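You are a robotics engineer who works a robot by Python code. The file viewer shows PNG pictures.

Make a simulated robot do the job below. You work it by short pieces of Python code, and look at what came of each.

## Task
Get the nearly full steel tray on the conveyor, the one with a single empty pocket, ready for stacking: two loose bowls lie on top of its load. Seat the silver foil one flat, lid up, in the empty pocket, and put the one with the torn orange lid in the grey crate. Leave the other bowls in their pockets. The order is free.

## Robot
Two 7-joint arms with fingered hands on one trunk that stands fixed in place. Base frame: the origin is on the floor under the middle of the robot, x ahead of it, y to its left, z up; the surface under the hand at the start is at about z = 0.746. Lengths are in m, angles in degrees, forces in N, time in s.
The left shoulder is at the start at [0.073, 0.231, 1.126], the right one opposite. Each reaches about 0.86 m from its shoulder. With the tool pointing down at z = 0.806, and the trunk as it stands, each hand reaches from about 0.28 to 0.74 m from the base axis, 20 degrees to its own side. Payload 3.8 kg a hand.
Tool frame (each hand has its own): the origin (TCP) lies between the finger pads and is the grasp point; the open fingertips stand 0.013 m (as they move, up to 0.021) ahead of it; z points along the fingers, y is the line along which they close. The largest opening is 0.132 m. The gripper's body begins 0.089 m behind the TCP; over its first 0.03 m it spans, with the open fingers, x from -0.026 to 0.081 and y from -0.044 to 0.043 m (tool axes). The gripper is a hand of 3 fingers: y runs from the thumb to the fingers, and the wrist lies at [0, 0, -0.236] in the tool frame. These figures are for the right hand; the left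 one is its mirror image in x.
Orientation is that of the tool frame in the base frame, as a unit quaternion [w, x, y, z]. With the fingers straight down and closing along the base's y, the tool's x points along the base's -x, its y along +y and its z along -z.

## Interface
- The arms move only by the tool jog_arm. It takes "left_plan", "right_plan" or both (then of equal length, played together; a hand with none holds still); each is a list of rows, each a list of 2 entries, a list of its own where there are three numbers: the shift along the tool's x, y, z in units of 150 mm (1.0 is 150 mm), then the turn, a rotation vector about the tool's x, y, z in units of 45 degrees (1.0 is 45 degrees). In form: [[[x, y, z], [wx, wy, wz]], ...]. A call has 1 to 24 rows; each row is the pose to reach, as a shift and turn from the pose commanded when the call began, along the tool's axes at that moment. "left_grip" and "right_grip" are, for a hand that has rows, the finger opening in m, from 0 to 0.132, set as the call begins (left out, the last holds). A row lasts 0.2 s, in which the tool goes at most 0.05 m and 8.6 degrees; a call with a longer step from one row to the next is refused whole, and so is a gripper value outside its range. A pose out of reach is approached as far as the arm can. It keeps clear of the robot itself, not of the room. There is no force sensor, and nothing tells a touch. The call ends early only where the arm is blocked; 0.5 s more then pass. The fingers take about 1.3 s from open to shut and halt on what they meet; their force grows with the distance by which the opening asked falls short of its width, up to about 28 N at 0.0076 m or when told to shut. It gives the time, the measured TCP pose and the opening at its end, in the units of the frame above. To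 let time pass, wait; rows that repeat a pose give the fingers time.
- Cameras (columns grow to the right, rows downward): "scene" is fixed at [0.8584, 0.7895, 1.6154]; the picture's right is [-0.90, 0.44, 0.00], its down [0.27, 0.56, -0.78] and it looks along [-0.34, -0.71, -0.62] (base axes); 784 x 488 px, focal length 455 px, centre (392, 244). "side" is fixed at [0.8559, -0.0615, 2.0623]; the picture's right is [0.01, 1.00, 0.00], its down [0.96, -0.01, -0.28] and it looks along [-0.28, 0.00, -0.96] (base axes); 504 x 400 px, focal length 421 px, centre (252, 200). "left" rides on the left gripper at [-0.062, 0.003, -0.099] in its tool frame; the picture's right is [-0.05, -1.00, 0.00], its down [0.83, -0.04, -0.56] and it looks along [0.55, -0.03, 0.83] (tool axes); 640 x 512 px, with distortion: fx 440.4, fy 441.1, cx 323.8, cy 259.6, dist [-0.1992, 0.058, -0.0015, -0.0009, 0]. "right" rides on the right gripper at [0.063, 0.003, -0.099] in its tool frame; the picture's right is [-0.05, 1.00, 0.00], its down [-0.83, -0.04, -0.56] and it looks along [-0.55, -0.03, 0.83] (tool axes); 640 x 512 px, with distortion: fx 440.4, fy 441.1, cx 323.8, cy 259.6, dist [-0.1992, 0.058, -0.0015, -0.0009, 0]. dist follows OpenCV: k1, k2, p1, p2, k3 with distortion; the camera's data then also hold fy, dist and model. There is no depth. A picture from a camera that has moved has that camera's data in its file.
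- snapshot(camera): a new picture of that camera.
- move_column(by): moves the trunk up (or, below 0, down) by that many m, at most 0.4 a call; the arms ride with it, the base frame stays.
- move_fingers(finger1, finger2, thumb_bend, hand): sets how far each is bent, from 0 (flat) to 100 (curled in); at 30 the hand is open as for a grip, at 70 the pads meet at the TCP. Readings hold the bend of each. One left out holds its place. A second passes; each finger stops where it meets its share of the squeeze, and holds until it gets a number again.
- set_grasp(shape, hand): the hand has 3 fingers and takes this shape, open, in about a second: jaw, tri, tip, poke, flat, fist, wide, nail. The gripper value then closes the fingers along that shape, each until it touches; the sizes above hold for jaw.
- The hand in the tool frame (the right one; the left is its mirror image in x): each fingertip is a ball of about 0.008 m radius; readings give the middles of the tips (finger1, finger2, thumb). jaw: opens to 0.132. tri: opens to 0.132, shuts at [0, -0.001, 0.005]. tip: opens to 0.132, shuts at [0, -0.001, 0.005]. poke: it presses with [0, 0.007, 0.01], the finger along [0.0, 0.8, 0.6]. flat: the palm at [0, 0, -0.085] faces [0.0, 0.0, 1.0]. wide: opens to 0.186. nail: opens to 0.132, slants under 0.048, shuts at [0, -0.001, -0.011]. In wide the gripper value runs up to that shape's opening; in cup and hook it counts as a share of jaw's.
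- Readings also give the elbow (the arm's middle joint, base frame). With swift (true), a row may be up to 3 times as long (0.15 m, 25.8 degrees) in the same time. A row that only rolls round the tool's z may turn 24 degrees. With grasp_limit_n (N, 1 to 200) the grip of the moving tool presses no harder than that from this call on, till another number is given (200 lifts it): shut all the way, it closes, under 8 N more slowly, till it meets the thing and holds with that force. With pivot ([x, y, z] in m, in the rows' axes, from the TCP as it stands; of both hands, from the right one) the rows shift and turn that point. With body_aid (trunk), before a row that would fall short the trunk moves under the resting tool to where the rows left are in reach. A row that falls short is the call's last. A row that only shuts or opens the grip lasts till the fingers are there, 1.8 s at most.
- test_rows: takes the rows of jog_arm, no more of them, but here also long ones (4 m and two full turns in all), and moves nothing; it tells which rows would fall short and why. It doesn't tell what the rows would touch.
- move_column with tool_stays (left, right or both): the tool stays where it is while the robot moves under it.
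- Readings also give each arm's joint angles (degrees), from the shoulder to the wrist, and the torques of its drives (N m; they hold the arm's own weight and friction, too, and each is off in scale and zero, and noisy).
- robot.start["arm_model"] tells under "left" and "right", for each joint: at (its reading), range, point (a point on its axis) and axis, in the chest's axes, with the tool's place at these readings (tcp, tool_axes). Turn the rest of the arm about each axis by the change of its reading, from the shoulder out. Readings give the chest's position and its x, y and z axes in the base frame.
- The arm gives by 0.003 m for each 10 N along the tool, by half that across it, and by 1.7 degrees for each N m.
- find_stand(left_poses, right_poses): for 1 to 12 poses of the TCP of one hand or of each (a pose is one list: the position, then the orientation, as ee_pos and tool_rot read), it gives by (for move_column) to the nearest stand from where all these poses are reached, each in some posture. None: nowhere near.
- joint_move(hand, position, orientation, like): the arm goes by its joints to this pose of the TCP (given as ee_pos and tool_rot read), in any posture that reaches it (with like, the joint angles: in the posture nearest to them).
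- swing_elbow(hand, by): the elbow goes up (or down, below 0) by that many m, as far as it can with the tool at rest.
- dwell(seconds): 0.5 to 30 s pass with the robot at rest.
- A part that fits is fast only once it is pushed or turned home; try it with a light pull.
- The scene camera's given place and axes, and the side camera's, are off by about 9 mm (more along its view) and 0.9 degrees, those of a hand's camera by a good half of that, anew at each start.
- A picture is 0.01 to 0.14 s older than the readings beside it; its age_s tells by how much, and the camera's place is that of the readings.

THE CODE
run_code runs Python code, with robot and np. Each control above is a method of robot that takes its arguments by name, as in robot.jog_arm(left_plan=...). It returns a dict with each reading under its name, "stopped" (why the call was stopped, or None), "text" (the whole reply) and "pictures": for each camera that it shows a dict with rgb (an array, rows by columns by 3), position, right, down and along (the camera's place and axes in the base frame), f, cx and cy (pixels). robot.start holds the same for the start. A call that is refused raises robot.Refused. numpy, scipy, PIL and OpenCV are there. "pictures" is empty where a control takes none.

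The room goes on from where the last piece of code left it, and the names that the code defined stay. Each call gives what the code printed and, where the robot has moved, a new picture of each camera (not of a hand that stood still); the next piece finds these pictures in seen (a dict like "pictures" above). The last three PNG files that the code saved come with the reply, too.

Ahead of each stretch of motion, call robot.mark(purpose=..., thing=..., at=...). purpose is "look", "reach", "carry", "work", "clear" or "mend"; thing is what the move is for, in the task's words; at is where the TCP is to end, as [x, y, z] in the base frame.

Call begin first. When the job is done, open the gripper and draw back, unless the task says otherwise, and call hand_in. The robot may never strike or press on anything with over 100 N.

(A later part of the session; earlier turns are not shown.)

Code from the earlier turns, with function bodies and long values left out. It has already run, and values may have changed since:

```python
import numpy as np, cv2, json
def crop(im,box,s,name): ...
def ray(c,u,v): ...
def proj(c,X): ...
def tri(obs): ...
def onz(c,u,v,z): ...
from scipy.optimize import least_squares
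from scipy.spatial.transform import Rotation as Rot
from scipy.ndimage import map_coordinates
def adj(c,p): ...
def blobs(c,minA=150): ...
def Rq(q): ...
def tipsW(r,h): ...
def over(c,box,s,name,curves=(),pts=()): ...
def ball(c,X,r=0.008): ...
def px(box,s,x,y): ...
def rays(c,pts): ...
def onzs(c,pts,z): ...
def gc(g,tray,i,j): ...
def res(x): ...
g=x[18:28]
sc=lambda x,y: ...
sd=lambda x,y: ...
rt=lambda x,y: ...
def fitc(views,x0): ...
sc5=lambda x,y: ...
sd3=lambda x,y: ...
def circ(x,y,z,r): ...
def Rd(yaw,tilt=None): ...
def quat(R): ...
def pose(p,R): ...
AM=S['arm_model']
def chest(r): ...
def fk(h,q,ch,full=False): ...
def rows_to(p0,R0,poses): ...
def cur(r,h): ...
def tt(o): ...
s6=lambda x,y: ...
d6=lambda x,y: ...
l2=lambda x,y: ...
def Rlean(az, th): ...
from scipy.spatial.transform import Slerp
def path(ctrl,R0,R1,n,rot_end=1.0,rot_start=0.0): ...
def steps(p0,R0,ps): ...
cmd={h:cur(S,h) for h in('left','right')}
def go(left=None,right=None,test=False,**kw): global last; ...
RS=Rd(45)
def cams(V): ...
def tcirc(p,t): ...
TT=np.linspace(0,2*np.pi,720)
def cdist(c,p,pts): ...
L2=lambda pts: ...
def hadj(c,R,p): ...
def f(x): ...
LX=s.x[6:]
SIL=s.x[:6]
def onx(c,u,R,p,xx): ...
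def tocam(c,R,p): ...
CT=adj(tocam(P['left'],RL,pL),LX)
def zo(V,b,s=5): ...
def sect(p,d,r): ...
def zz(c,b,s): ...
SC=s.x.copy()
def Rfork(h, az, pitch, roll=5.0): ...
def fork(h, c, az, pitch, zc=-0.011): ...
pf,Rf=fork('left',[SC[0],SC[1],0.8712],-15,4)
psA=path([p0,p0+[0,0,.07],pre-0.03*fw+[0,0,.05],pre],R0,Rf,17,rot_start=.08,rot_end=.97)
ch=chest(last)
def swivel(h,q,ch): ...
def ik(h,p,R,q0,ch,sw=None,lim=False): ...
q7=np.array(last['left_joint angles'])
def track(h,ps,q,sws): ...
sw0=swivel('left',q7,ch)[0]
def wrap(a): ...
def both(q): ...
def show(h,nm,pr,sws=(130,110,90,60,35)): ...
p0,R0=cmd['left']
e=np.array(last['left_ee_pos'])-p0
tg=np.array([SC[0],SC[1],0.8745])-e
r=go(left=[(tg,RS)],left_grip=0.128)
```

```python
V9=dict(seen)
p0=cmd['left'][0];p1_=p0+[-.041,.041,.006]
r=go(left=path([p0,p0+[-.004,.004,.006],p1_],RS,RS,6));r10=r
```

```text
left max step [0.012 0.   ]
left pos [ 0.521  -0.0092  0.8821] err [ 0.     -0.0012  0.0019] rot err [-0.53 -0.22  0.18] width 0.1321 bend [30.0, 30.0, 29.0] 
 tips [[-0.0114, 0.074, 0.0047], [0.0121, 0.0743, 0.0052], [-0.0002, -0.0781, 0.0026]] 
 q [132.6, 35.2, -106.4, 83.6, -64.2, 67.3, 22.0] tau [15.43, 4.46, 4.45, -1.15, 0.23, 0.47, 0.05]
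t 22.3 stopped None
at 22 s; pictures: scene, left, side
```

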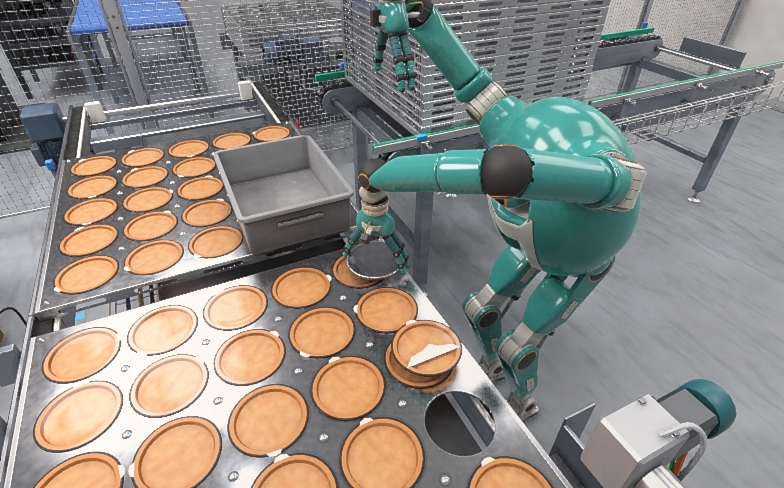

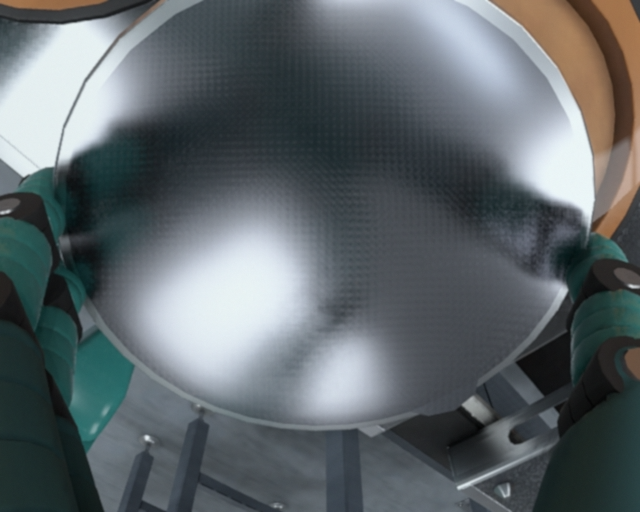

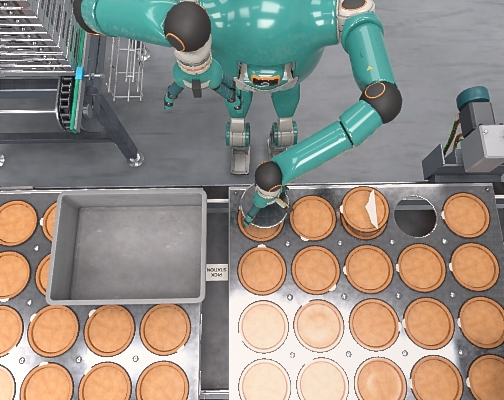

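```python
V10=dict(seen);R10=Rq(r10['left_tool_rot']);p10=np.array(r10['left_ee_pos']);C10=cams(V10);C10['left']=hadj(V10['left'],R10,LX)
rim10=np.array([(158,3),(122,33),(86,80),(64,130),(56,165),(90,313),(135,364),(200,407),(270,427),(330,430),(400,420),(520,347),(565,293),(595,200),(593,150),(578,100),(548,50),(497,2)],float)
s=least_squares(lambda x:np.r_[cdist(C10['left'],np.r_[x[:3],SIL[3],x[3:]],rim10),x[3:]/.02],[.52,-.01,.885,0,0],x_scale=.01);print(s.x,s.fun.round(1));SC=s.x[:3].copy()
over(C10['scene'],(310,210,430,300),8,'a.png',[(tcirc(np.r_[SC,SIL[3],0,0],TT),(255,0,0))])
ch=chest(last);q10=np.array(last['left_joint angles'])
HP=np.array([[0,-.1,-.01],[.012,.1,-.01],[-.012,.1,-.01],[0,0,0],[-.075,0,-.1],[.03,0,-.1],[0,0,-.236]])
def simj(h,qa,qb,n=11,v=True):
    lo=9
    for t in np.linspace(0,1,n):
        q=qa+(qb-qa)*t;p,R=fk(h,q,ch);X=p+HP@R.T;k=X[:,2].argmin()
        if v: print('  ',round(t,1),p.round(3),'lowest',X[k].round(3),'ymin',X[:,1].min().round(3))
up=(np.array([.50,.05,1.02]),RS);qu,e=ik('left',*up,q10,ch,120);print(qu.round(0),e)
end=fork('left',[.49,.06,1.00],-25,10)
qe,e=ik('left',*end,np.array([110,30,-110,110,-20,-80,-145.]),ch,122,lim=True);print(qe.round(0),e)
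simj('left',qu,qe)
```

```text
[ 0.5222 -0.0113  0.8867  0.0247 -0.0122] [-0.3  0.5  0.4  0.   0.1 -1.  -1.1  1.2  0.8  0.3  1.3 -3.2 -0.5  1.1  1.2  0.6 -0.1 -1.3  1.2 -0.6]
[ 144.   49. -102.   90.  -57.   81.   18.] 1.873789894052781e-05
[ 138.   57. -129.  144.   -9.  -79. -143.] 12.977140644044306
   0.0 [0.5  0.05 1.02] lowest [0.5  0.05 1.02] ymin -0.021
   0.1 [0.486 0.002 0.995] lowest [0.449 0.096 0.985] ymin -0.082
   0.2 [ 0.472 -0.041  0.982] lowest [0.459 0.054 0.949] ymin -0.125
   0.3 [ 0.46  -0.075  0.978] lowest [0.468 0.011 0.927] ymin -0.15
   0.4 [ 0.455 -0.1    0.982] lowest [ 0.458 -0.024  0.915] ymin -0.16
   0.5 [ 0.458 -0.111  0.989] lowest [ 0.478 -0.046  0.914] ymin -0.159
   0.6 [ 0.468 -0.108  0.997] lowest [ 0.503 -0.049  0.922] ymin -0.15
   0.7 [ 0.483 -0.09   1.002] lowest [ 0.529 -0.028  0.936] ymin -0.135
   0.8 [ 0.498 -0.056  1.003] lowest [0.549 0.015 0.953] ymin -0.114
   0.9 [ 0.509 -0.008  1.002] lowest [0.556 0.077 0.973] ymin -0.082
   1.0 [0.512 0.05  1.001] lowest [0.42  0.097 0.988] ymin -0.035
at 22 s; pictures: a.png
```

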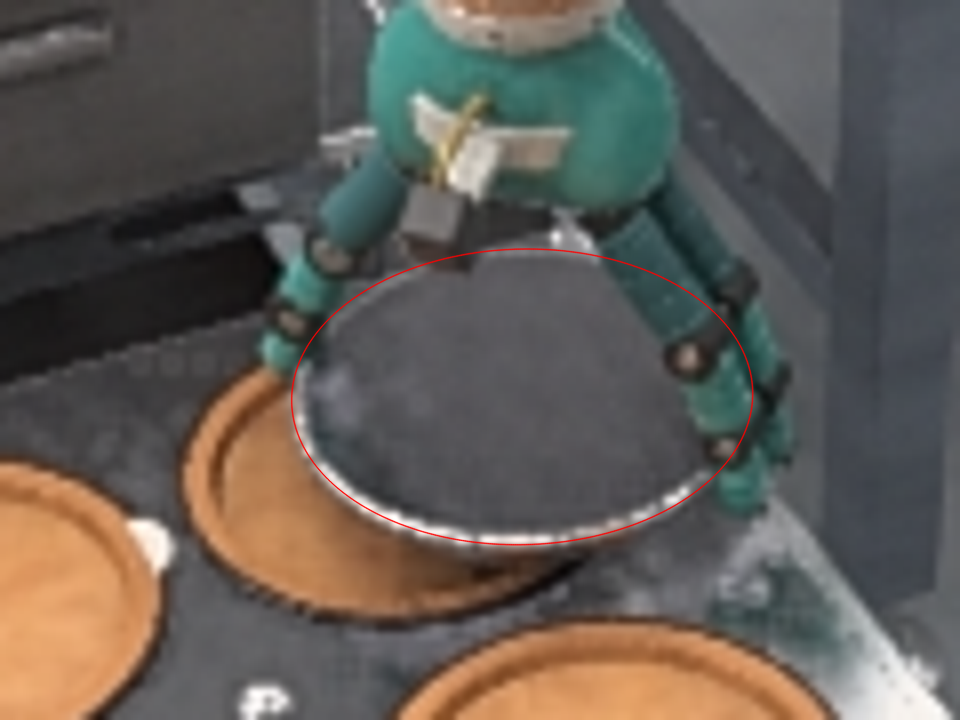

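```python
HP=np.array([[0,-.09,-.005],[.012,.09,-.005],[-.012,.09,-.005],[0,0,0],[-.075,0,-.1],[.03,0,-.1],[0,.045,-.1],[0,-.045,-.1],[0,0,-.236]])
def boxd(X,lo,hi): return np.linalg.norm(np.maximum(0,np.maximum(np.array(lo)-X,X-np.array(hi))),axis=1).min()
def clear(h,qa,qb):
    c=t_=9;dev=0;pa=fk(h,qa,ch)[0];pb=fk(h,qb,ch)[0];zl=9
    for t in np.linspace(0,1,15):
        p,R=fk(h,qa+(qb-qa)*t,ch);X=p+HP@R.T
        c=min(c,boxd(X,(.5,-.575,.85),(.8,-.166,.985)));t_=min(t_,boxd(X,(.45,-.12,.7),(1.3,.7,.89)))
        d=pb-pa;u=np.clip((p-pa)@d/(d@d),0,1);dev=max(dev,np.linalg.norm(p-pa-u*d));zl=min(zl,p[2])
    return np.round([c,t_,dev,min(pa[2],pb[2])-zl],3)
for st in([.50,.06,1.03],[.48,.09,1.04]):
    qu,e=ik('left',np.array(st),RS,q10,ch,120)
    for c,az,pi in(([.53,.02,1.0],-15,8),([.53,.05,1.02],-20,8),([.53,.06,1.03],-25,10),([.52,.03,1.03],-25,10)):
        end=fork('left',c,az,pi);qe,e=ik('left',*end,np.array([110,30,-110,110,-20,-80,-145.]),ch,120,lim=True)
        print(st,c,az,qe.round(0),round(e,1),clear('left',qu,qe))
show('left','pick',fork('left',[.522,-.011,.870],-10,2),(130,120,110))
```

```text
[0.5, 0.06, 1.03] [0.53, 0.02, 1.0] -15 [ 127.   48. -111.  135.    4.  -91. -152.] 0.0 [0.041 0.056 0.197 0.003]
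[0.5, 0.06, 1.03] [0.53, 0.05, 1.02] -20 [ 129.   60. -113.  140.   -2.  -80. -154.] 0.0 [0.069 0.059 0.187 0.022]
[0.5, 0.06, 1.03] [0.53, 0.06, 1.03] -25 [ 132.   67. -114.  141.   -3.  -68. -155.] 0.0 [0.086 0.063 0.165 0.025]
[0.5, 0.06, 1.03] [0.52, 0.03, 1.03] -25 [ 132.   61. -111.  140.    1.  -74. -155.] 0.0 [0.079 0.066 0.169 0.024]
[0.48, 0.09, 1.04] [0.53, 0.02, 1.0] -15 [ 127.   48. -111.  135.    4.  -91. -152.] 0.0 [0.055 0.064 0.187 0.   ]
[0.48, 0.09, 1.04] [0.53, 0.05, 1.02] -20 [ 129.   60. -113.  140.   -2.  -80. -154.] 0.0 [0.086 0.066 0.179 0.014]
[0.48, 0.09, 1.04] [0.53, 0.06, 1.03] -25 [ 132.   67. -114.  141.   -3.  -68. -155.] 0.0 [0.103 0.07  0.165 0.021]
[0.48, 0.09, 1.04] [0.52, 0.03, 1.03] -25 [ 132.   61. -111.  140.    1.  -74. -155.] 0.0 [0.092 0.074 0.162 0.02 ]
left pick wrist [0.301 0.027 0.884]
    130 [ 118.   21. -127.  117.] A [179. 108.  47.] B [  -1. -108. -133.] 0.0 [0.4  0.19 1.11]
    120 [ 112.   26. -120.  117.] A [172. 107.  38.] B [  -8. -107. -142.] 0.0 [0.4  0.23 1.08]
    110 [ 105.   30. -113.  117.] A [165. 105.  29.] B [ -15. -105. -151.] 0.0 [0.4  0.26 1.05]
at 22 s; pictures: none, as the robot has not moved
```

```python
robot.mark(purpose="mend",thing="silver foil bowl",at=[.533,-.014,.876])
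p0=cmd['left'][0];st=np.array([.49,.075,1.035])
r=go(left=path([p0,p0+[0,0,.09],st],RS,RS,7),left_grip=0.168)
qu=np.array(r['left_joint angles']);ch=chest(r)
end=fork('left',[.525,.025,1.015],-22,9);qe,e=ik('left',*end,np.array([110,30,-110,110,-20,-80,-145.]),ch,122,lim=True)
cl=clear('left',qu,qe);print(qe.round(0),e,cl)
if r['stopped'] is None and cl[0]>.05 and cl[1]>.05:
    r=robot.joint_move(hand='left',position=[float(a) for a in end[0]],orientation=quat(end[1]),like=[float(a) for a in qe]);last=r;cmd['left']=end
    print(r['text'])
```

```text
left max step [0.033 0.   ]
left pos [0.4898 0.0752 1.0342] err [-0.0002  0.0002 -0.0008] rot err [-0.21 -0.09  0.03] width 0.1686 bend [13.0, 13.0, 0.0] 
 tips [[-0.0124, 0.0917, -0.005], [0.012, 0.0925, -0.0077], [-0.0004, -0.0928, -0.0085]] 
 q [144.3, 54.0, -101.3, 93.9, -57.1, 82.2, 17.8] tau [14.5, 1.67, 5.98, -3.41, 0.1, 0.08, 0.04]
t 24.1 stopped None
[ 130.   55. -114.  138.   -0.  -80. -152.] 6.276182015455331e-05 [0.073 0.063 0.173 0.012]
t: 28.5
left_ee_pos: [0.5363, 0.0202, 1.0197]
left_tool_rot: [0.643, 0.178, 0.739, -0.093]
left_gripper_width: 0.1685
left_shape: wide
left_bend: [13.0, 13.0, 0.0]
left_fingertips: [[-0.0123, 0.0925, -0.0064], [0.012, 0.0925, -0.0077], [-0.0004, -0.0928, -0.0085]]
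left_joint angles: [130.0, 55.1, -112.8, 138.1, 0.1, -80.6, -152.8]
left_joint torques: [13.12, 2.11, 5.65, -0.69, -0.62, -0.55, -0.01]
left_elbow: [0.3612, 0.3536, 1.222]
right_ee_pos: [0.415, -0.1476, 1.276]
right_tool_rot: [0.0, 0.001, 1.0, 0.0]
right_gripper_width: 0.132
right_shape: jaw
right_bend: [30.0, 30.0, 30.0]
right_fingertips: [[0.0117, 0.0732, 0.0053], [-0.0119, 0.0742, 0.0045], [0.0003, -0.0749, 0.0032]]
right_joint angles: [164.6, 61.0, -93.7, 76.8, -45.1, 115.4, 146.5]
right_joint torques: [10.55, -0.28, 3.76, -3.56, 0.07, -0.01, -0.2]
right_elbow: [0.2515, -0.3558, 1.3635]
trunk travel left (down, up): [-0.402, 0.08]
chest position: [0.0326, 0.0002, 1.1]
chest axes: [[0.9149, 0.0001, -0.4038], [0.0, 1.0, 0.0], [0.4038, 0.0, 0.9149]]
at 28 s; pictures: scene, left, side
```

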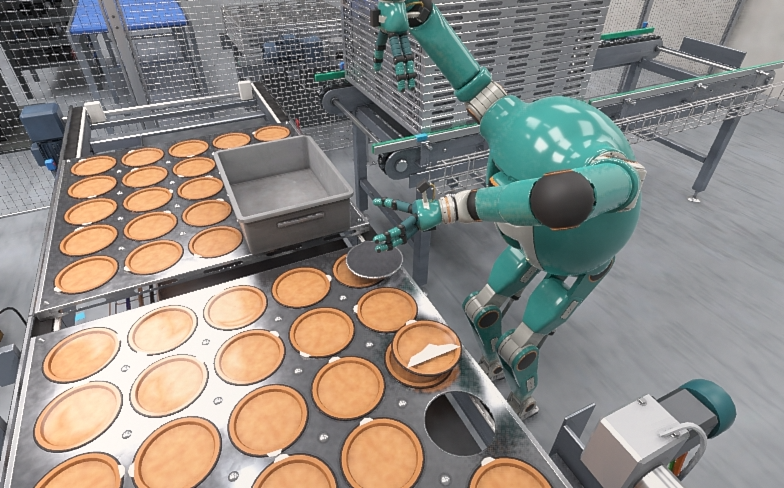

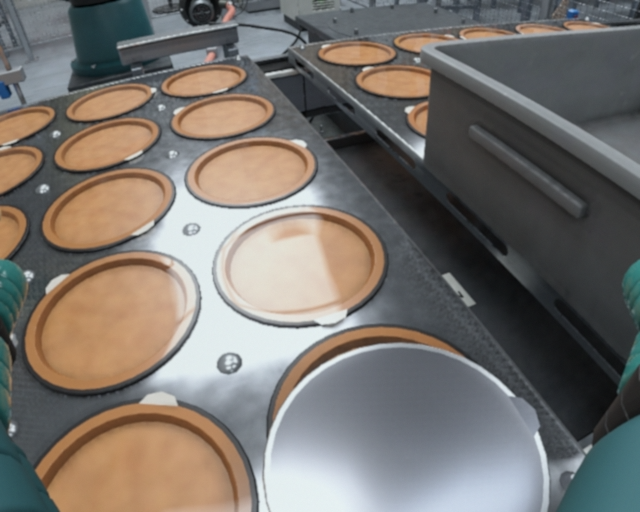

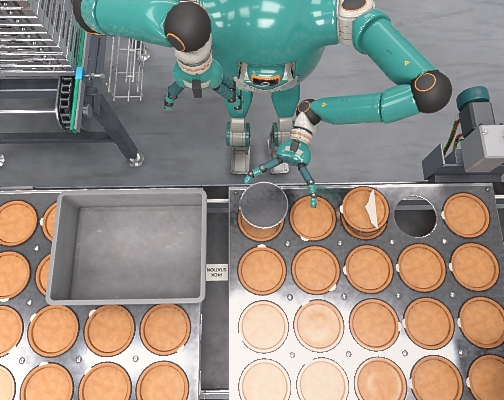

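```python
r11=last;V11=dict(seen);R11=Rq(r11['left_tool_rot']);p11=np.array(r11['left_ee_pos']);C11=cams(V11);C11['left']=hadj(V11['left'],R11,LX)
print(p11-cmd['left'][0],np.degrees(Rot.from_matrix(R11@cmd['left'][1].T).as_rotvec()))
cu=[(circ(SC[0],SC[1],.885,.0706),(255,0,0))]+[(circ(*gc(g,0,i,j),g[0],g[3]),(0,255,0)) for i in(0,1) for j in(0,1)]
T=tipsW(r11,'left')
over(C11['left'],(0,180,640,512),2,'a.png',cu)
over(C11['side'],(225,100,335,250),8,'b.png',cu+[(ball(C11['side'],x),(255,255,0)) for x in T])
over(C11['scene'],(325,170,485,300),7,'c.png',cu+[(ball(C11['scene'],x),(255,255,0)) for x in T])
AZ=-18
pf,Rf=fork('left',[SC[0],SC[1],.870],AZ,3)
def F(c,az,pi): return fork('left',c,az,pi)
test=[(pf+[-.02,.005,.05],Rf),(pf,Rf),F([SC[0],SC[1],.93],AZ,-3)]+[F([x_,y_,.94],a_,-3) for x_,y_,a_ in((.55,.06,-18),(.57,.13,-17),(.58,.2,-15),(.58,.28,-12),(.57,.36,-8),(.56,.432,-5))]+[F([.56,.432,.872],-5,4),F([.46,.44,.885],-5,4),F([.45,.5,1.0],-5,4)]
go(left=test,test=True);
```

```text
[0.0006 0.0001 0.0005] [ 0.2713 -0.1535  0.1787]
left max step [0.13 7.21]
every row is in reach
left fingertips at the last pose, as now bent (base frame): [[0.464, 0.589, 1.026], [0.462, 0.591, 1.002], [0.445, 0.407, 0.998]]
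at 28 s; pictures: scene, side, a.png, b.png, c.png
```

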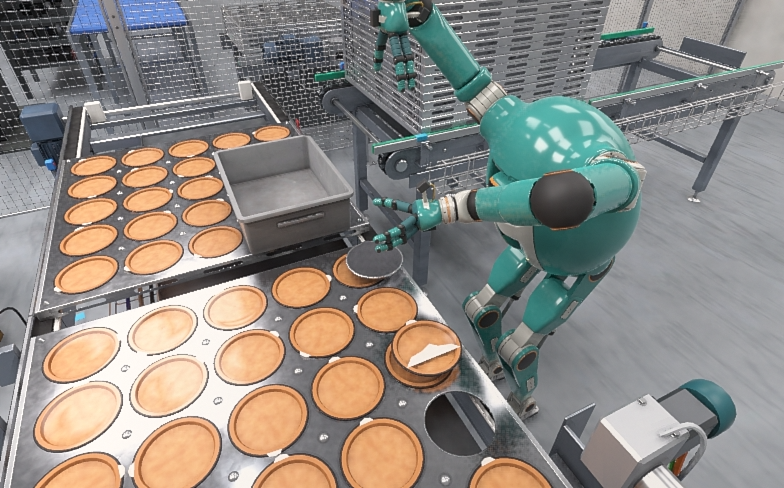

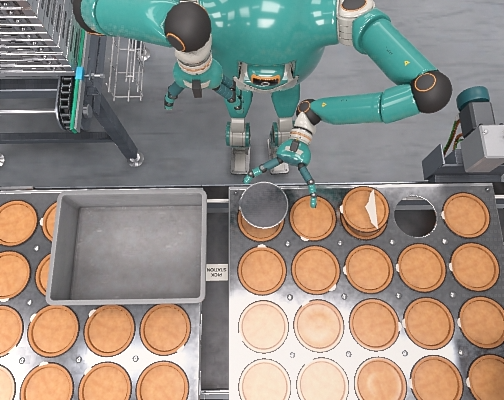

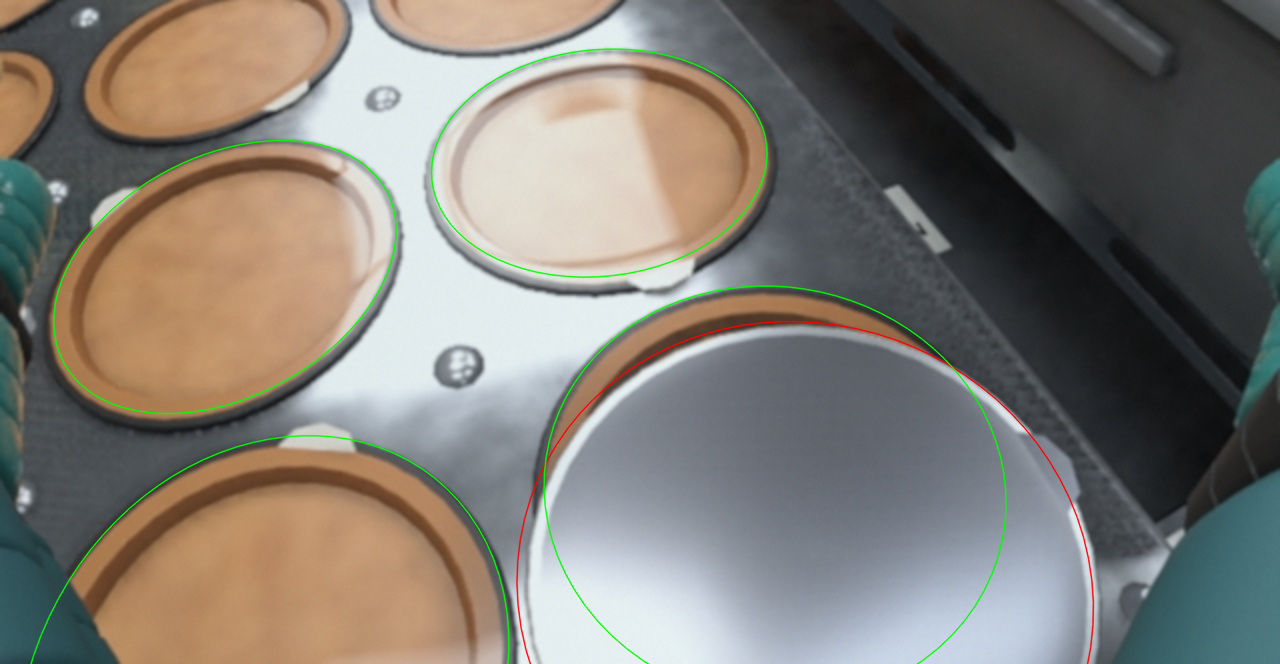

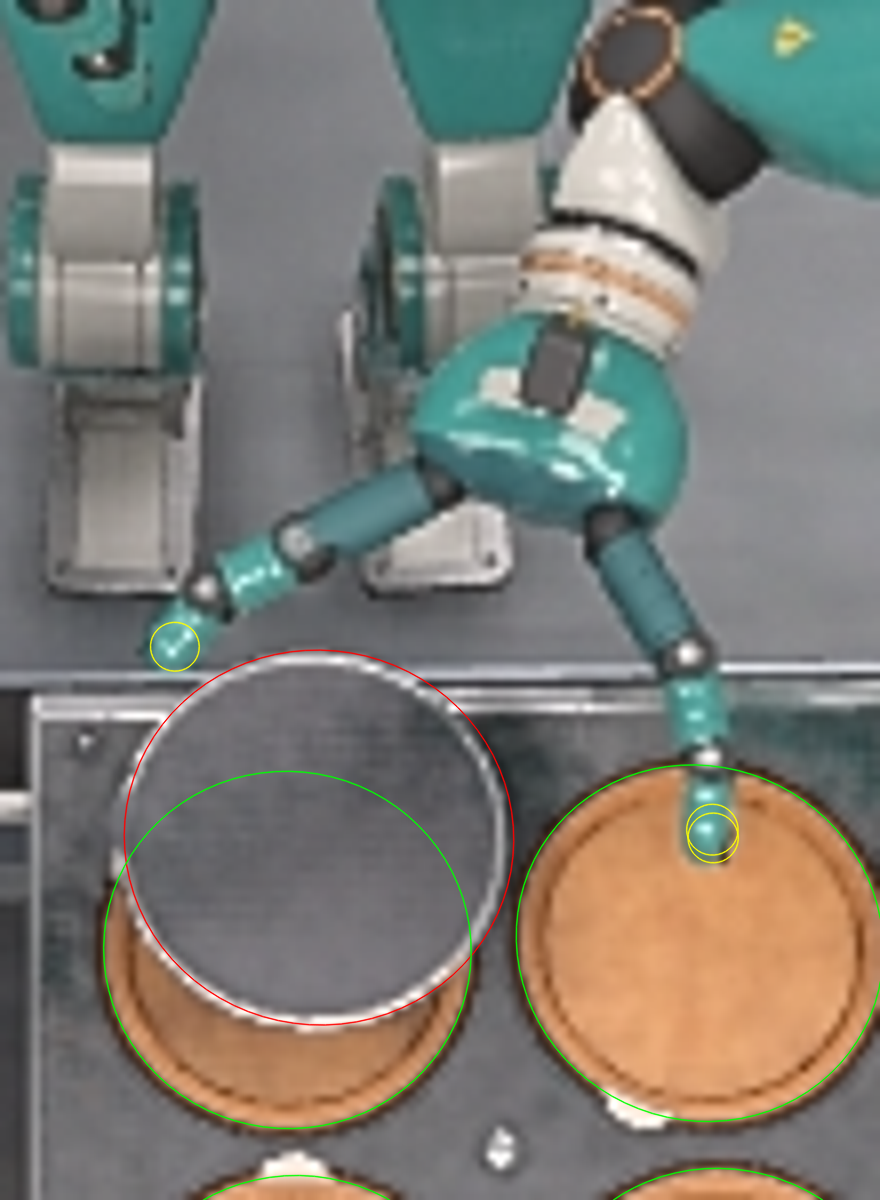

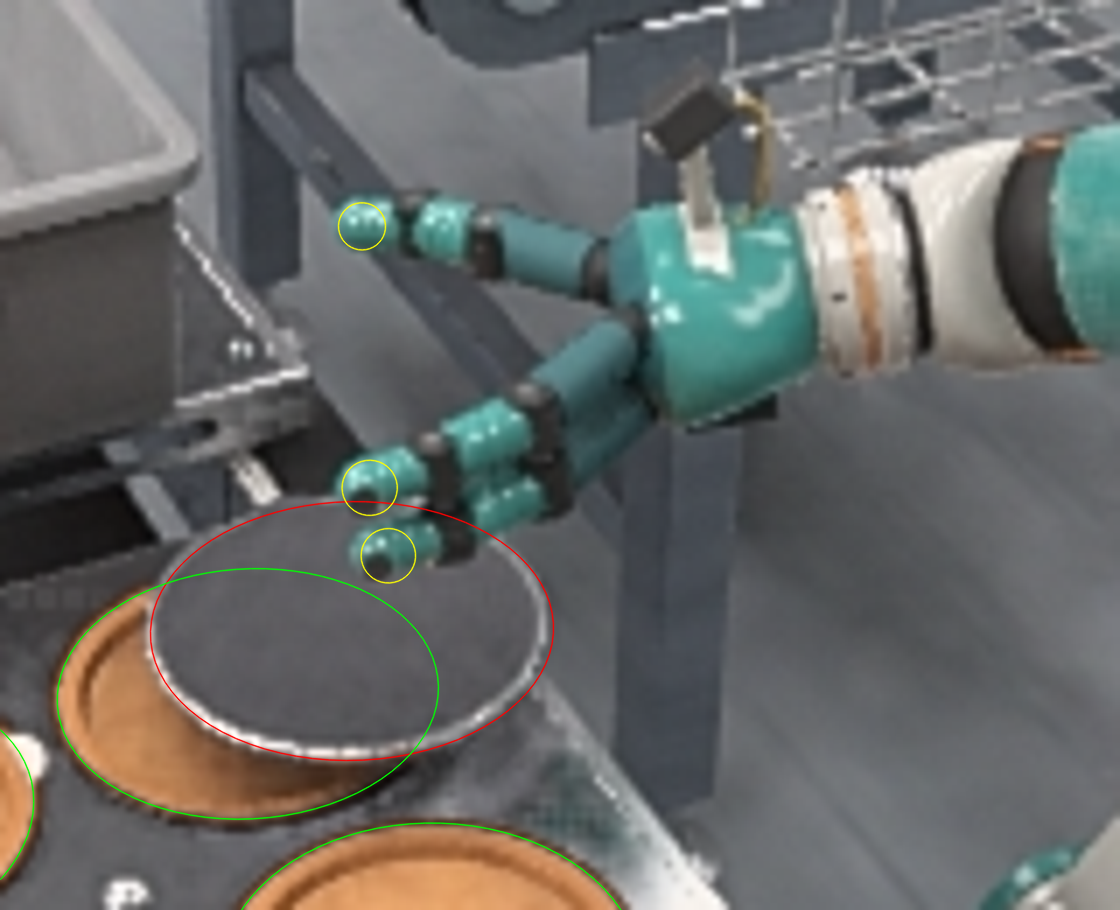

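```python
for u,xx in(((442,487),-.008),((298,540),-.01),((205,589),-.009),((172,648),0),((610,533),-.02),((688,653),-.022),((708,757),-.021),((708,835),-.012),((530,490),-.015)):
    print(u,onx(C11['side'],px((225,100),8,*u),R11,p11,xx))
rS=np.array([px((225,100),8,*p) for p in[(315,652),(450,700),(509,835),(455,972),(320,1028),(180,978),(122,800),(175,708)]])
rC=np.array([px((325,170),7,*p) for p in[(147,630),(200,535),(330,497),(520,562),(552,630),(490,728),(350,761),(210,724)]])
rL=np.array([px((0,180),2,*p) for p in[(529,600),(545,490),(610,395),(700,340),(800,324),(900,342),(1000,402),(1078,515),(1096,600)]])
for use in('fixed','hand'):
    s=least_squares(lambda x:np.r_[cdist(C11['side'],np.r_[x,SIL[3],0,0],rS),cdist(C11['scene'],np.r_[x,SIL[3],0,0],rC)] if use=='fixed' else cdist(C11['left'],np.r_[x,SIL[3],0,0],rL),SC,x_scale=.01);print(use,s.x)
```

```text
(442, 487) [-0.008  -0.0264 -0.0851]
(298, 540) [-0.01   -0.0646 -0.0532]
(205, 589) [-0.009  -0.0881 -0.0283]
(172, 648) [ 0.     -0.0935 -0.0078]
(610, 533) [-0.02    0.0314 -0.085 ]
(688, 653) [-0.022   0.0676 -0.0556]
(708, 757) [-0.021   0.0843 -0.0263]
(708, 835) [-0.012   0.0919 -0.0043]
(530, 490) [-0.015   0.0019 -0.0915]
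fixed [ 0.5229 -0.0125  0.885 ]
hand [ 0.5224 -0.0139  0.8816]
at 28 s; pictures: none, as the robot has not moved
```

```python
SC=np.array([.5228,-.0130,.885])
robot.mark(purpose="reach",thing="silver foil bowl",at=[.533,-.016,.876])
pf,Rf=F([SC[0],SC[1],.8702],AZ,3);fw=np.array([np.cos(np.radians(AZ)),np.sin(np.radians(AZ)),0])
p0,R0=cmd['left'];e=p11-p0
a=pf-0.016*fw+[0,0,.022]
ps=path([p0,a+[0,0,.05],a],R0,Rf,6,rot_end=.85)
ps=[(p0+[-.002,-.003,-.008],Slerp([0,1],Rot.from_matrix([R0,Rf]))(.06).as_matrix())]+[(a+np.array(d),Slerp([0,1],Rot.from_matrix([R0,Rf]))(s_).as_matrix()) for d,s_ in(([.012,.021,.095],.3),([.005,.009,.063],.62),([.001,.002,.030],.9),([0,0,.003],1))]
ps+=[(pf-0.015*fw+[0,0,.008],Rf),(pf-0.009*fw+[0,0,.002],Rf),(pf-0.003*fw,Rf),(pf,Rf)]
print(p0,a)
r=go(left=ps,left_grip=0.158);r12=r
```

```text
[0.5357 0.0201 1.0192] [ 0.5182 -0.012   0.8976]
left max step [0.035 2.307]
left pos [ 0.5339 -0.0185  0.8753] err [ 0.0005 -0.0015 -0.0003] rot err [ 0.06  0.26 -0.19] width 0.1584 bend [18.0, 19.0, 10.0] 
 tips [[-0.0124, 0.087, -0.003], [0.0114, 0.0862, -0.0027], [0.0, -0.0881, -0.004]] 
 q [109.4, 32.5, -119.0, 119.4, -17.5, -97.5, -146.0] tau [14.32, 4.04, 4.9, 1.38, -0.76, -0.66, 0.03]
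t 30.8 stopped None
at 31 s; pictures: scene, left, side
```

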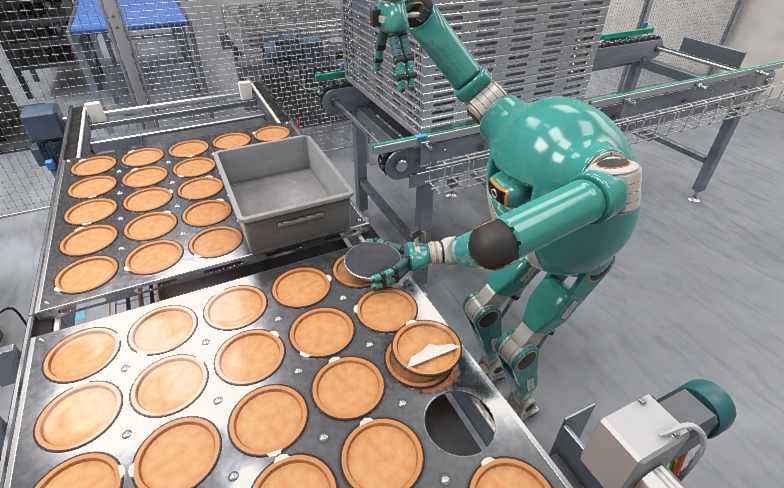

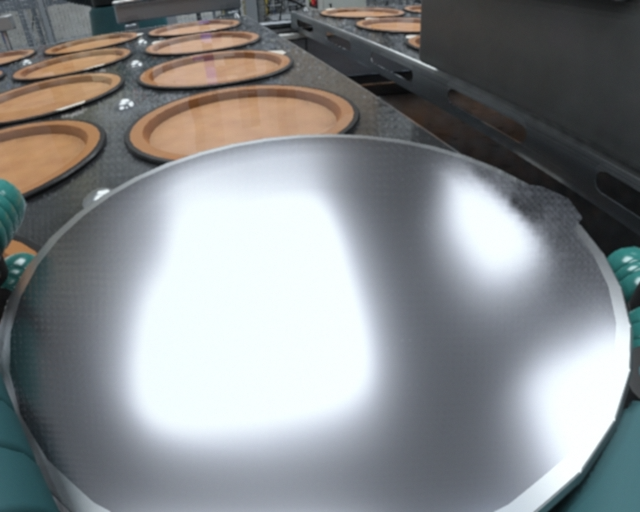

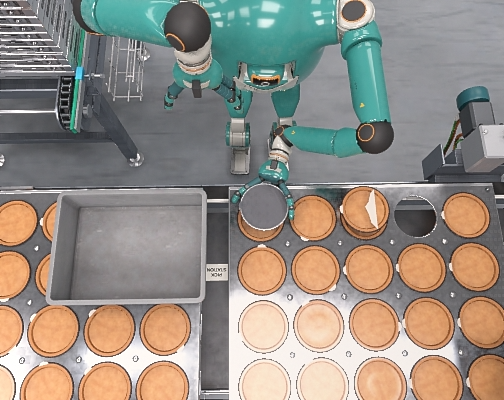

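```python
V12=dict(seen);R12=Rq(r12['left_tool_rot']);p12=np.array(r12['left_ee_pos']);C12=cams(V12)
def handcam(R,p,ct):
    d=dict(ct);d['position']=p+R@ct['position']
    for k in('right','down','along'): d[k]=R@ct[k]
    return d
def hc(V,R,p,h='left'):
    d=handcam(R,p,CT if h=='left' else CTR);d['rgb']=V[h]['rgb'];return d
C12['left']=hc(V12,R12,p12)
rim12=np.array([(330,135),(250,141),(180,158),(110,190),(55,233),(20,277),(0,335),(5,385),(30,450),(62,508),(420,143),(480,162),(600,250),(622,290),(631,340),(628,390),(600,455),(560,503)],float)
s=least_squares(lambda x:np.r_[cdist(C12['left'],np.r_[x[:3],SIL[3],x[3:]],rim12),x[3:]/.02],np.r_[SC,0,0],x_scale=.01);print(s.x,s.fun.round(1));B12=np.r_[s.x[:3],SIL[3],s.x[3:]]
print('in tool',R12.T@(s.x[:3]-p12));T=tipsW(r12,'left');print(T)
over(C12['left'],(0,100,640,512),2,'a.png',[(tcirc(B12,TT),(255,0,0))]+[(ball(C12['left'],x),(255,255,0)) for x in T])
over(C12['scene'],(330,215,450,305),9,'b.png',[(tcirc(B12,TT),(255,0,0))]+[(ball(C12['scene'],x),(255,255,0)) for x in T])
over(C12['side'],(225,150,310,245),10,'c.png',[(tcirc(B12,TT),(255,0,0))]);
```

```text
[ 0.5256 -0.0149  0.8826 -0.022  -0.0171] [-1.6 -1.6 -0.8  0.2  1.1  2.9  2.3 -3.7 -5.9  5.8  0.8  0.4  1.3  1.2 -1.5 -0.8 -0.6  0.7 -1.1 -0.9]
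in tool [-0.0067  0.0014 -0.0094]
[[ 0.5589  0.0634  0.8953]
 [ 0.5583  0.0649  0.8716]
 [ 0.5023 -0.1005  0.8679]]
at 31 s; pictures: a.png, b.png, c.png
```

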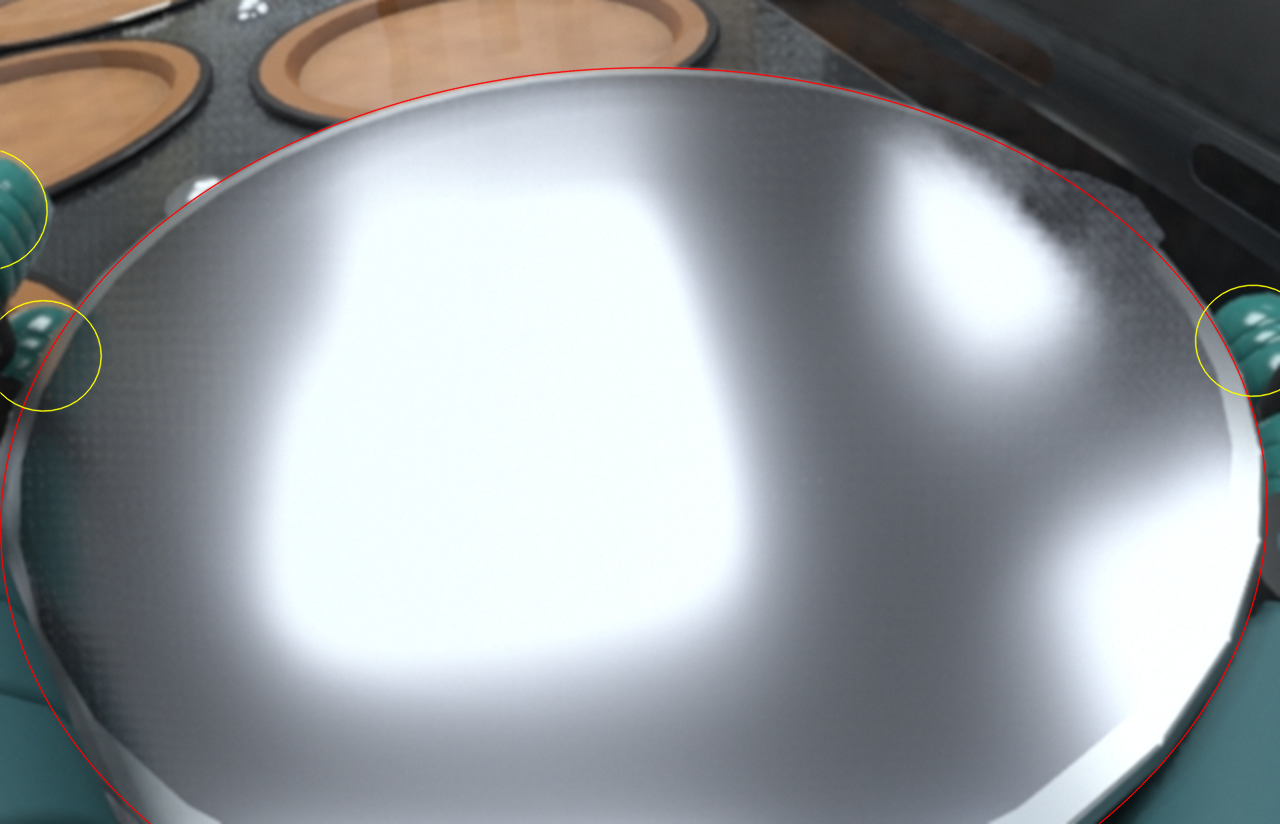

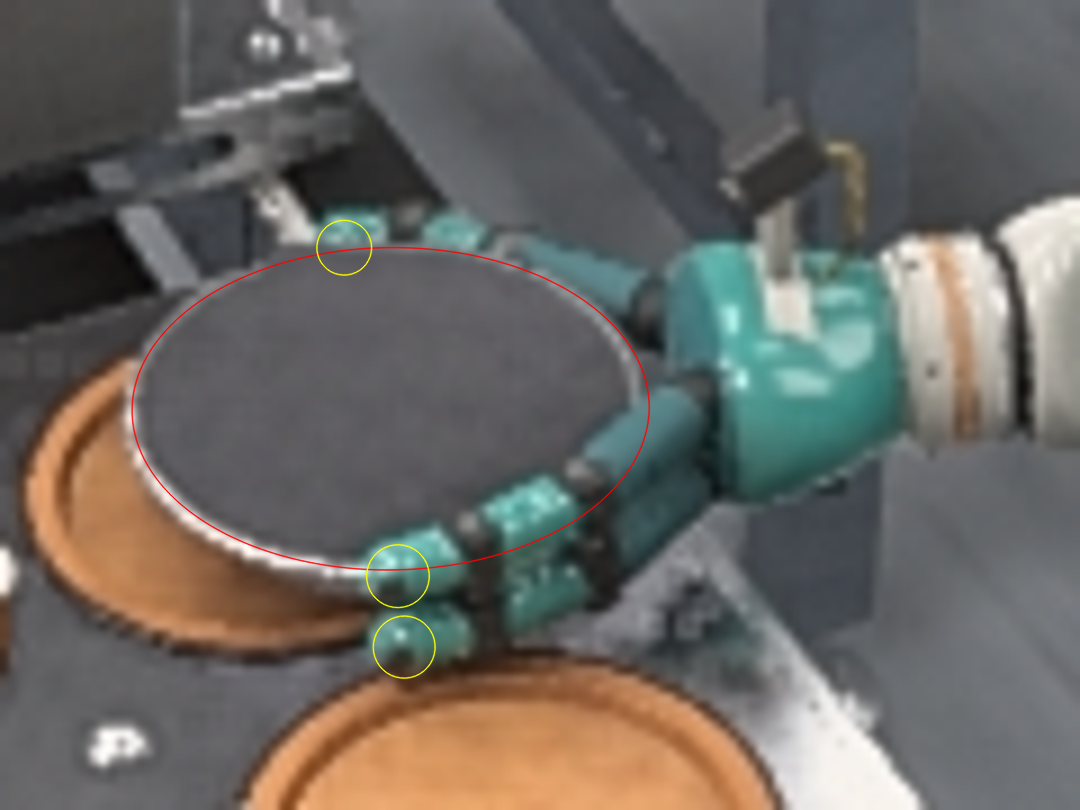

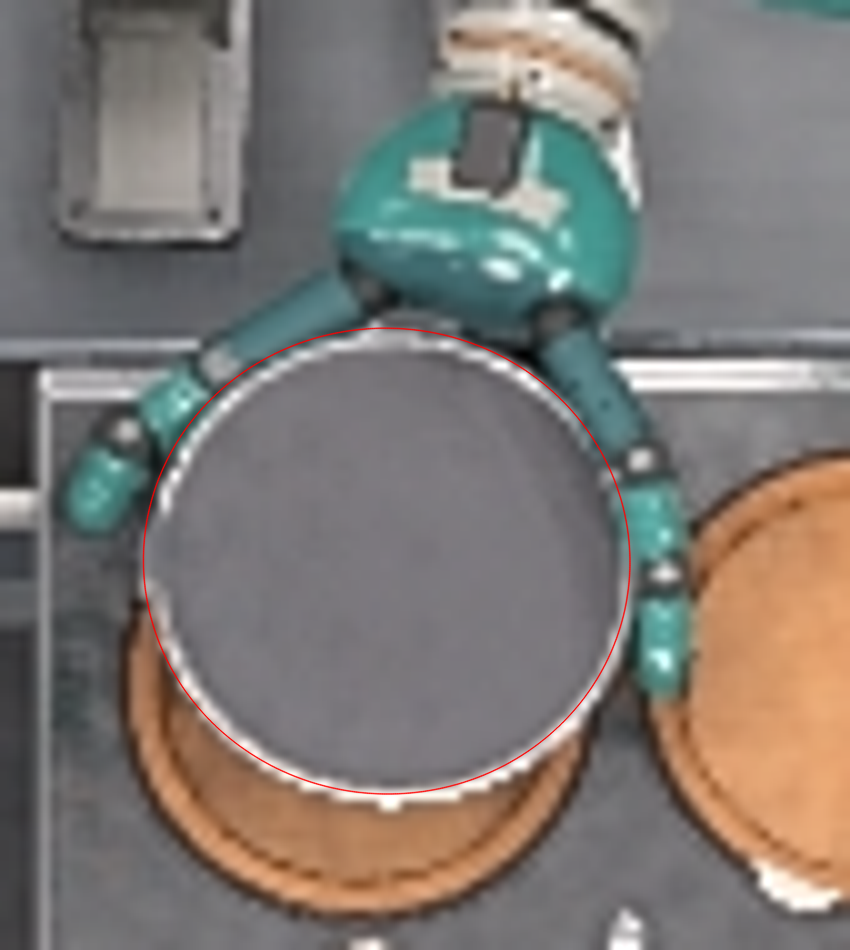

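```python
def edgepts(c,circle,ts,ch_=0,w=7,sign=-1):
    im=c['rgb'].astype(float);ch_=im[...,0]-im[...,2]*.6
    q=proj(c,tcirc(circle,ts));q2=proj(c,tcirc(circle,ts+.01));cen=proj(c,circle[:3])[0];out=[]
    for a,b in zip(q,q2):
        t=b-a;n=np.array([t[1],-t[0]]);n/=np.linalg.norm(n)
        if n@(a-cen)<0:n=-n
        s=np.linspace(-w,w,4*w*2+1);p=a+s[:,None]*n
        if p.min()<1 or p[:,0].max()>638 or p[:,1].max()>510: continue
        v=map_coordinates(ch_,[p[:,1],p[:,0]],order=1);gq=np.gradient(v);k=np.argmin(gq)
        if gq[k]<-3 and 2<k<len(s)-3 and v[max(k-8,0)]>70: out.append(p[k])
    return np.array(out)
def lidfit(V,R,p,h,ijs,extra=None,w=5):
    c=hc(V,R,p,h);E=[]
    for ij in ijs:
        cc=np.r_[gc(g,0,*ij),g[0],g[3],0,0];pts=edgepts(c,cc,np.linspace(0,2*np.pi,40,endpoint=False),w=w)
        if len(pts)>6: E.append((cc,pts))
    def f(x):
        c2=hc(V,Rot.from_rotvec(x[3:]).as_matrix()@R,p+x[:3],h)
        return np.r_[np.concatenate([cdist(c2,cc,pts) for cc,pts in E])/2,x[:3]/.003,x[3:]/.008]
    s=least_squares(f,np.zeros(6),x_scale=.01,loss='soft_l1');print('n',[len(e[1]) for e in E],'dp',s.x[:3],'drot',np.degrees(s.x[3:]),'rms',s.fun[:-6].std().round(2),'sd',np.sqrt(np.diag(np.linalg.inv(s.jac.T@s.jac)))[:3])
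    return Rot.from_rotvec(s.x[3:]).as_matrix()@R,p+s.x[:3],E
Rc,pc,E=lidfit(V12,R12,p12,'left',[(1,0),(1,1),(2,0),(2,1),(3,0),(3,1)])
cc=hc(V12,Rc,pc)
s=least_squares(lambda x:cdist(cc,np.r_[x[:3],.0703,0,0],rim12),SC,x_scale=.01,loss='soft_l1');print(s.x,s.fun.round(1),Rc.T@(s.x-pc))
over(cc,(0,0,640,260),2,'a.png',[(tcirc(e[0],TT),(0,255,0)) for e in E]);
Rc,pc,E=lidfit(V11,R11,p11,'left',[(0,1),(1,0),(1,1),(2,0),(2,1),(3,0),(3,1)],w=7)
```

```text
n [29, 17, 40, 27, 33, 38] dp [0.0026 0.0005 0.0017] drot [-0.2902  0.2113  0.2754] rms 0.33 sd [0.0015 0.0007 0.0007]
[ 0.528  -0.0134  0.885 ] [ -0.2   0.6   1.6   2.2   1.9   2.   -0.9  -8.6 -11.6   0.8   1.   -0.5  -1.1  -0.8  -2.4  -0.3   1.7   3.7] [-0.0073  0.0024 -0.01  ]
n [18, 26, 38, 40, 40, 40, 40] dp [ 0.0027 -0.0016  0.    ] drot [-0.1632  0.2669  0.4342] rms 0.52 sd [0.0005 0.0006 0.0007]
at 31 s; pictures: a.png
```

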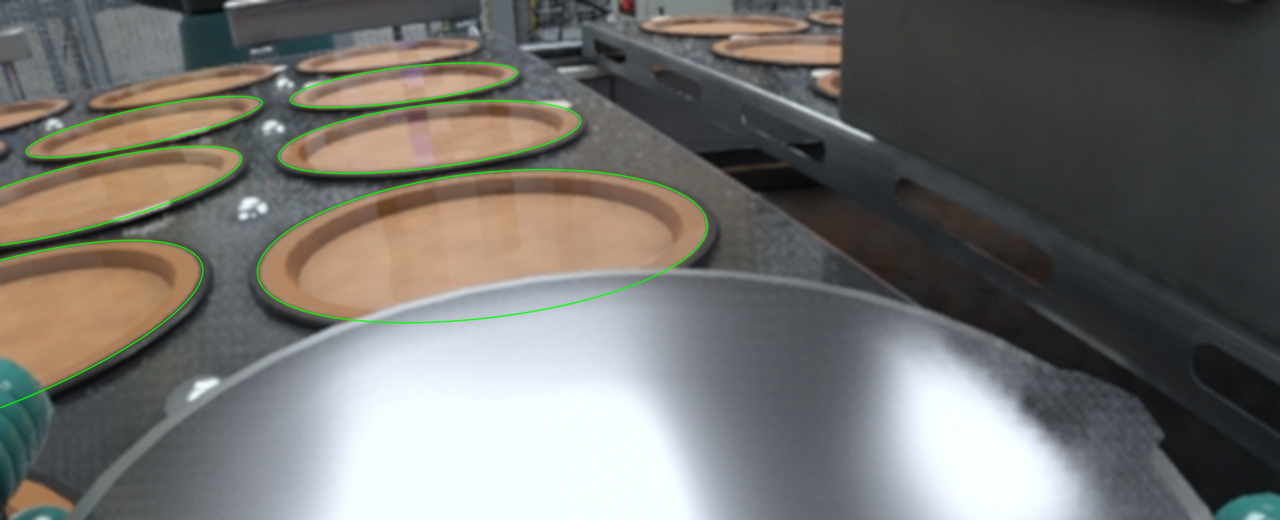

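```python
p0,R0=cmd['left']
Rn=Rfork('left',AZ,2,roll=6)
pn=p0+np.array([0,0,-.002])+R0[:,1]*0.002*np.array([1,1,0])
r=go(left=[(pn,Rn)])
r=robot.move_fingers(hand='left',finger1=5,finger2=33,thumb_bend=33);last=r;r13=r
print(r['left_ee_pos'],r['left_gripper_width'],r['left_bend'],r['left_fingertips'],r['stopped'])
```

```text
left max step [0.003 1.414]
left pos [ 0.5341 -0.0155  0.875 ] err [ 0.0001 -0.0004  0.0014] rot err [-0.22  0.15 -0.3 ] width 0.1556 bend [18.0, 19.0, 13.0] 
 tips [[-0.0124, 0.087, -0.003], [0.0114, 0.0862, -0.0027], [0.0, -0.0881, -0.004]] 
 q [109.1, 32.1, -120.0, 118.7, -18.8, -98.3, -146.1] tau [14.0, 3.49, 5.08, 1.16, -0.69, -0.61, 0.01]
t 31.5 stopped None
[0.5341, -0.0156, 0.8751] 0.1607 [6.0, 33.0, 22.0] [[-0.0117, 0.0979, -0.0098], [0.0119, 0.0699, 0.0048], [0.0007, -0.0767, 0.0024]] None
at 33 s; pictures: scene, left, side
```

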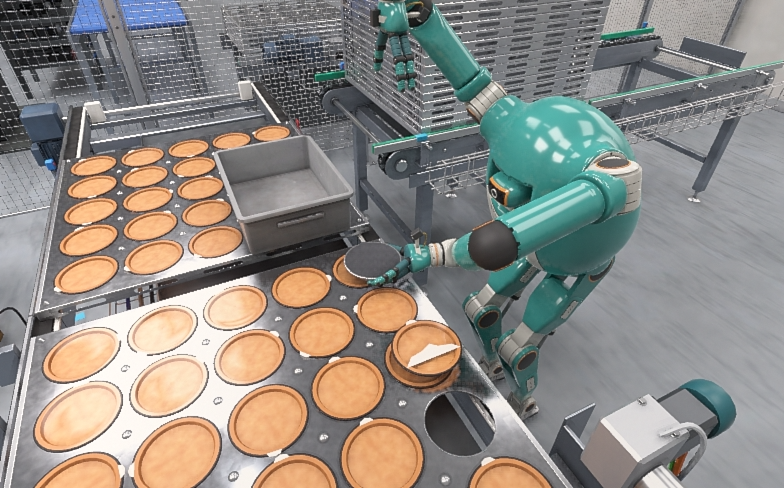

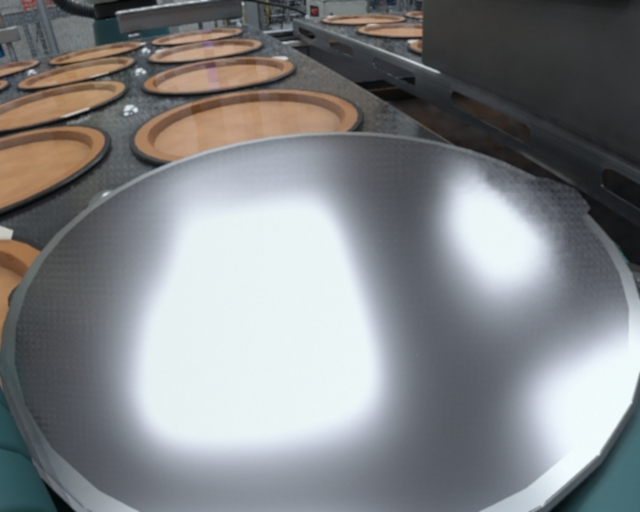

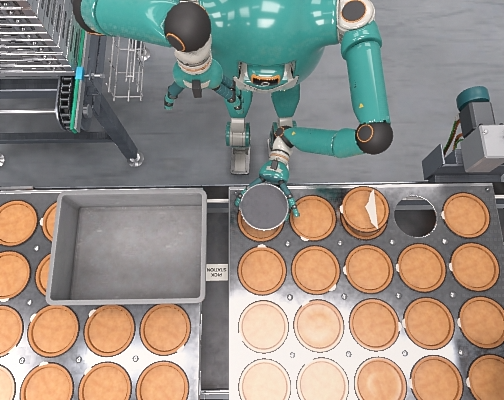

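```python
V13=dict(seen)
W={k:robot.snapshot(camera=k)['pictures'][k] for k in('left','scene','side')}
R13=Rq(r13['left_tool_rot']);p13=np.array(r13['left_ee_pos']);C13=cams(W);T=tipsW(r13,'left');print(T)
Rc,pc,E=lidfit(W,R13,p13,'left',[(1,0),(1,1),(2,0),(2,1),(3,0),(3,1)])
cc=hc(W,Rc,pc)
over(cc,(0,100,640,512),2,'a.png',[(ball(cc,pc+Rc@np.array(x)),(255,255,0)) for x in r13['left_fingertips']])
over(C13['scene'],(330,215,450,305),9,'b.png',[(ball(C13['scene'],x),(255,255,0)) for x in T])
over(C13['side'],(225,150,310,245),10,'c.png',[(ball(C13['side'],x),(255,255,0)) for x in T]);print(r13['text'])
```

```text
[[ 0.5558  0.0786  0.8969]
 [ 0.5607  0.0501  0.8701]
 [ 0.5121 -0.0886  0.8666]]
n [31, 19, 39, 28, 37, 39] dp [ 0.0028 -0.0003 -0.    ] drot [-0.1984  0.1547  0.3888] rms 0.59 sd [0.0012 0.0007 0.0006]
t: 32.8
left_ee_pos: [0.5341, -0.0156, 0.8751]
left_tool_rot: [0.69, 0.15, 0.704, -0.076]
left_gripper_width: 0.1607
left_shape: fingers
left_bend: [6.0, 33.0, 22.0]
left_fingertips: [[-0.0117, 0.0979, -0.0098], [0.0119, 0.0699, 0.0048], [0.0007, -0.0767, 0.0024]]
left_joint angles: [109.1, 32.1, -120.0, 118.7, -18.8, -98.3, -146.1]
left_joint torques: [13.83, 3.4, 5.22, 1.25, -0.65, -0.72, 0.02]
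left_elbow: [0.3999, 0.2657, 1.0785]
right_ee_pos: [0.4148, -0.1476, 1.276]
right_tool_rot: [0.0, 0.001, 1.0, 0.001]
right_gripper_width: 0.132
right_shape: jaw
right_bend: [30.0, 30.0, 30.0]
right_fingertips: [[0.0117, 0.0732, 0.0053], [-0.0119, 0.0742, 0.0045], [0.0003, -0.0749, 0.0032]]
right_joint angles: [164.6, 61.0, -93.7, 76.8, -45.1, 115.4, 146.5]
right_joint torques: [11.43, -0.06, 3.6, -3.29, 0.03, -0.05, -0.14]
right_elbow: [0.2515, -0.3558, 1.3635]
trunk travel left (down, up): [-0.402, 0.08]
chest position: [0.0324, 0.0002, 1.1]
chest axes: [[0.9149, 0.0, -0.4036], [0.0, 1.0, 0.0], [0.4036, 0.0, 0.9149]]
at 33 s; pictures: a.png, b.png, c.png
```

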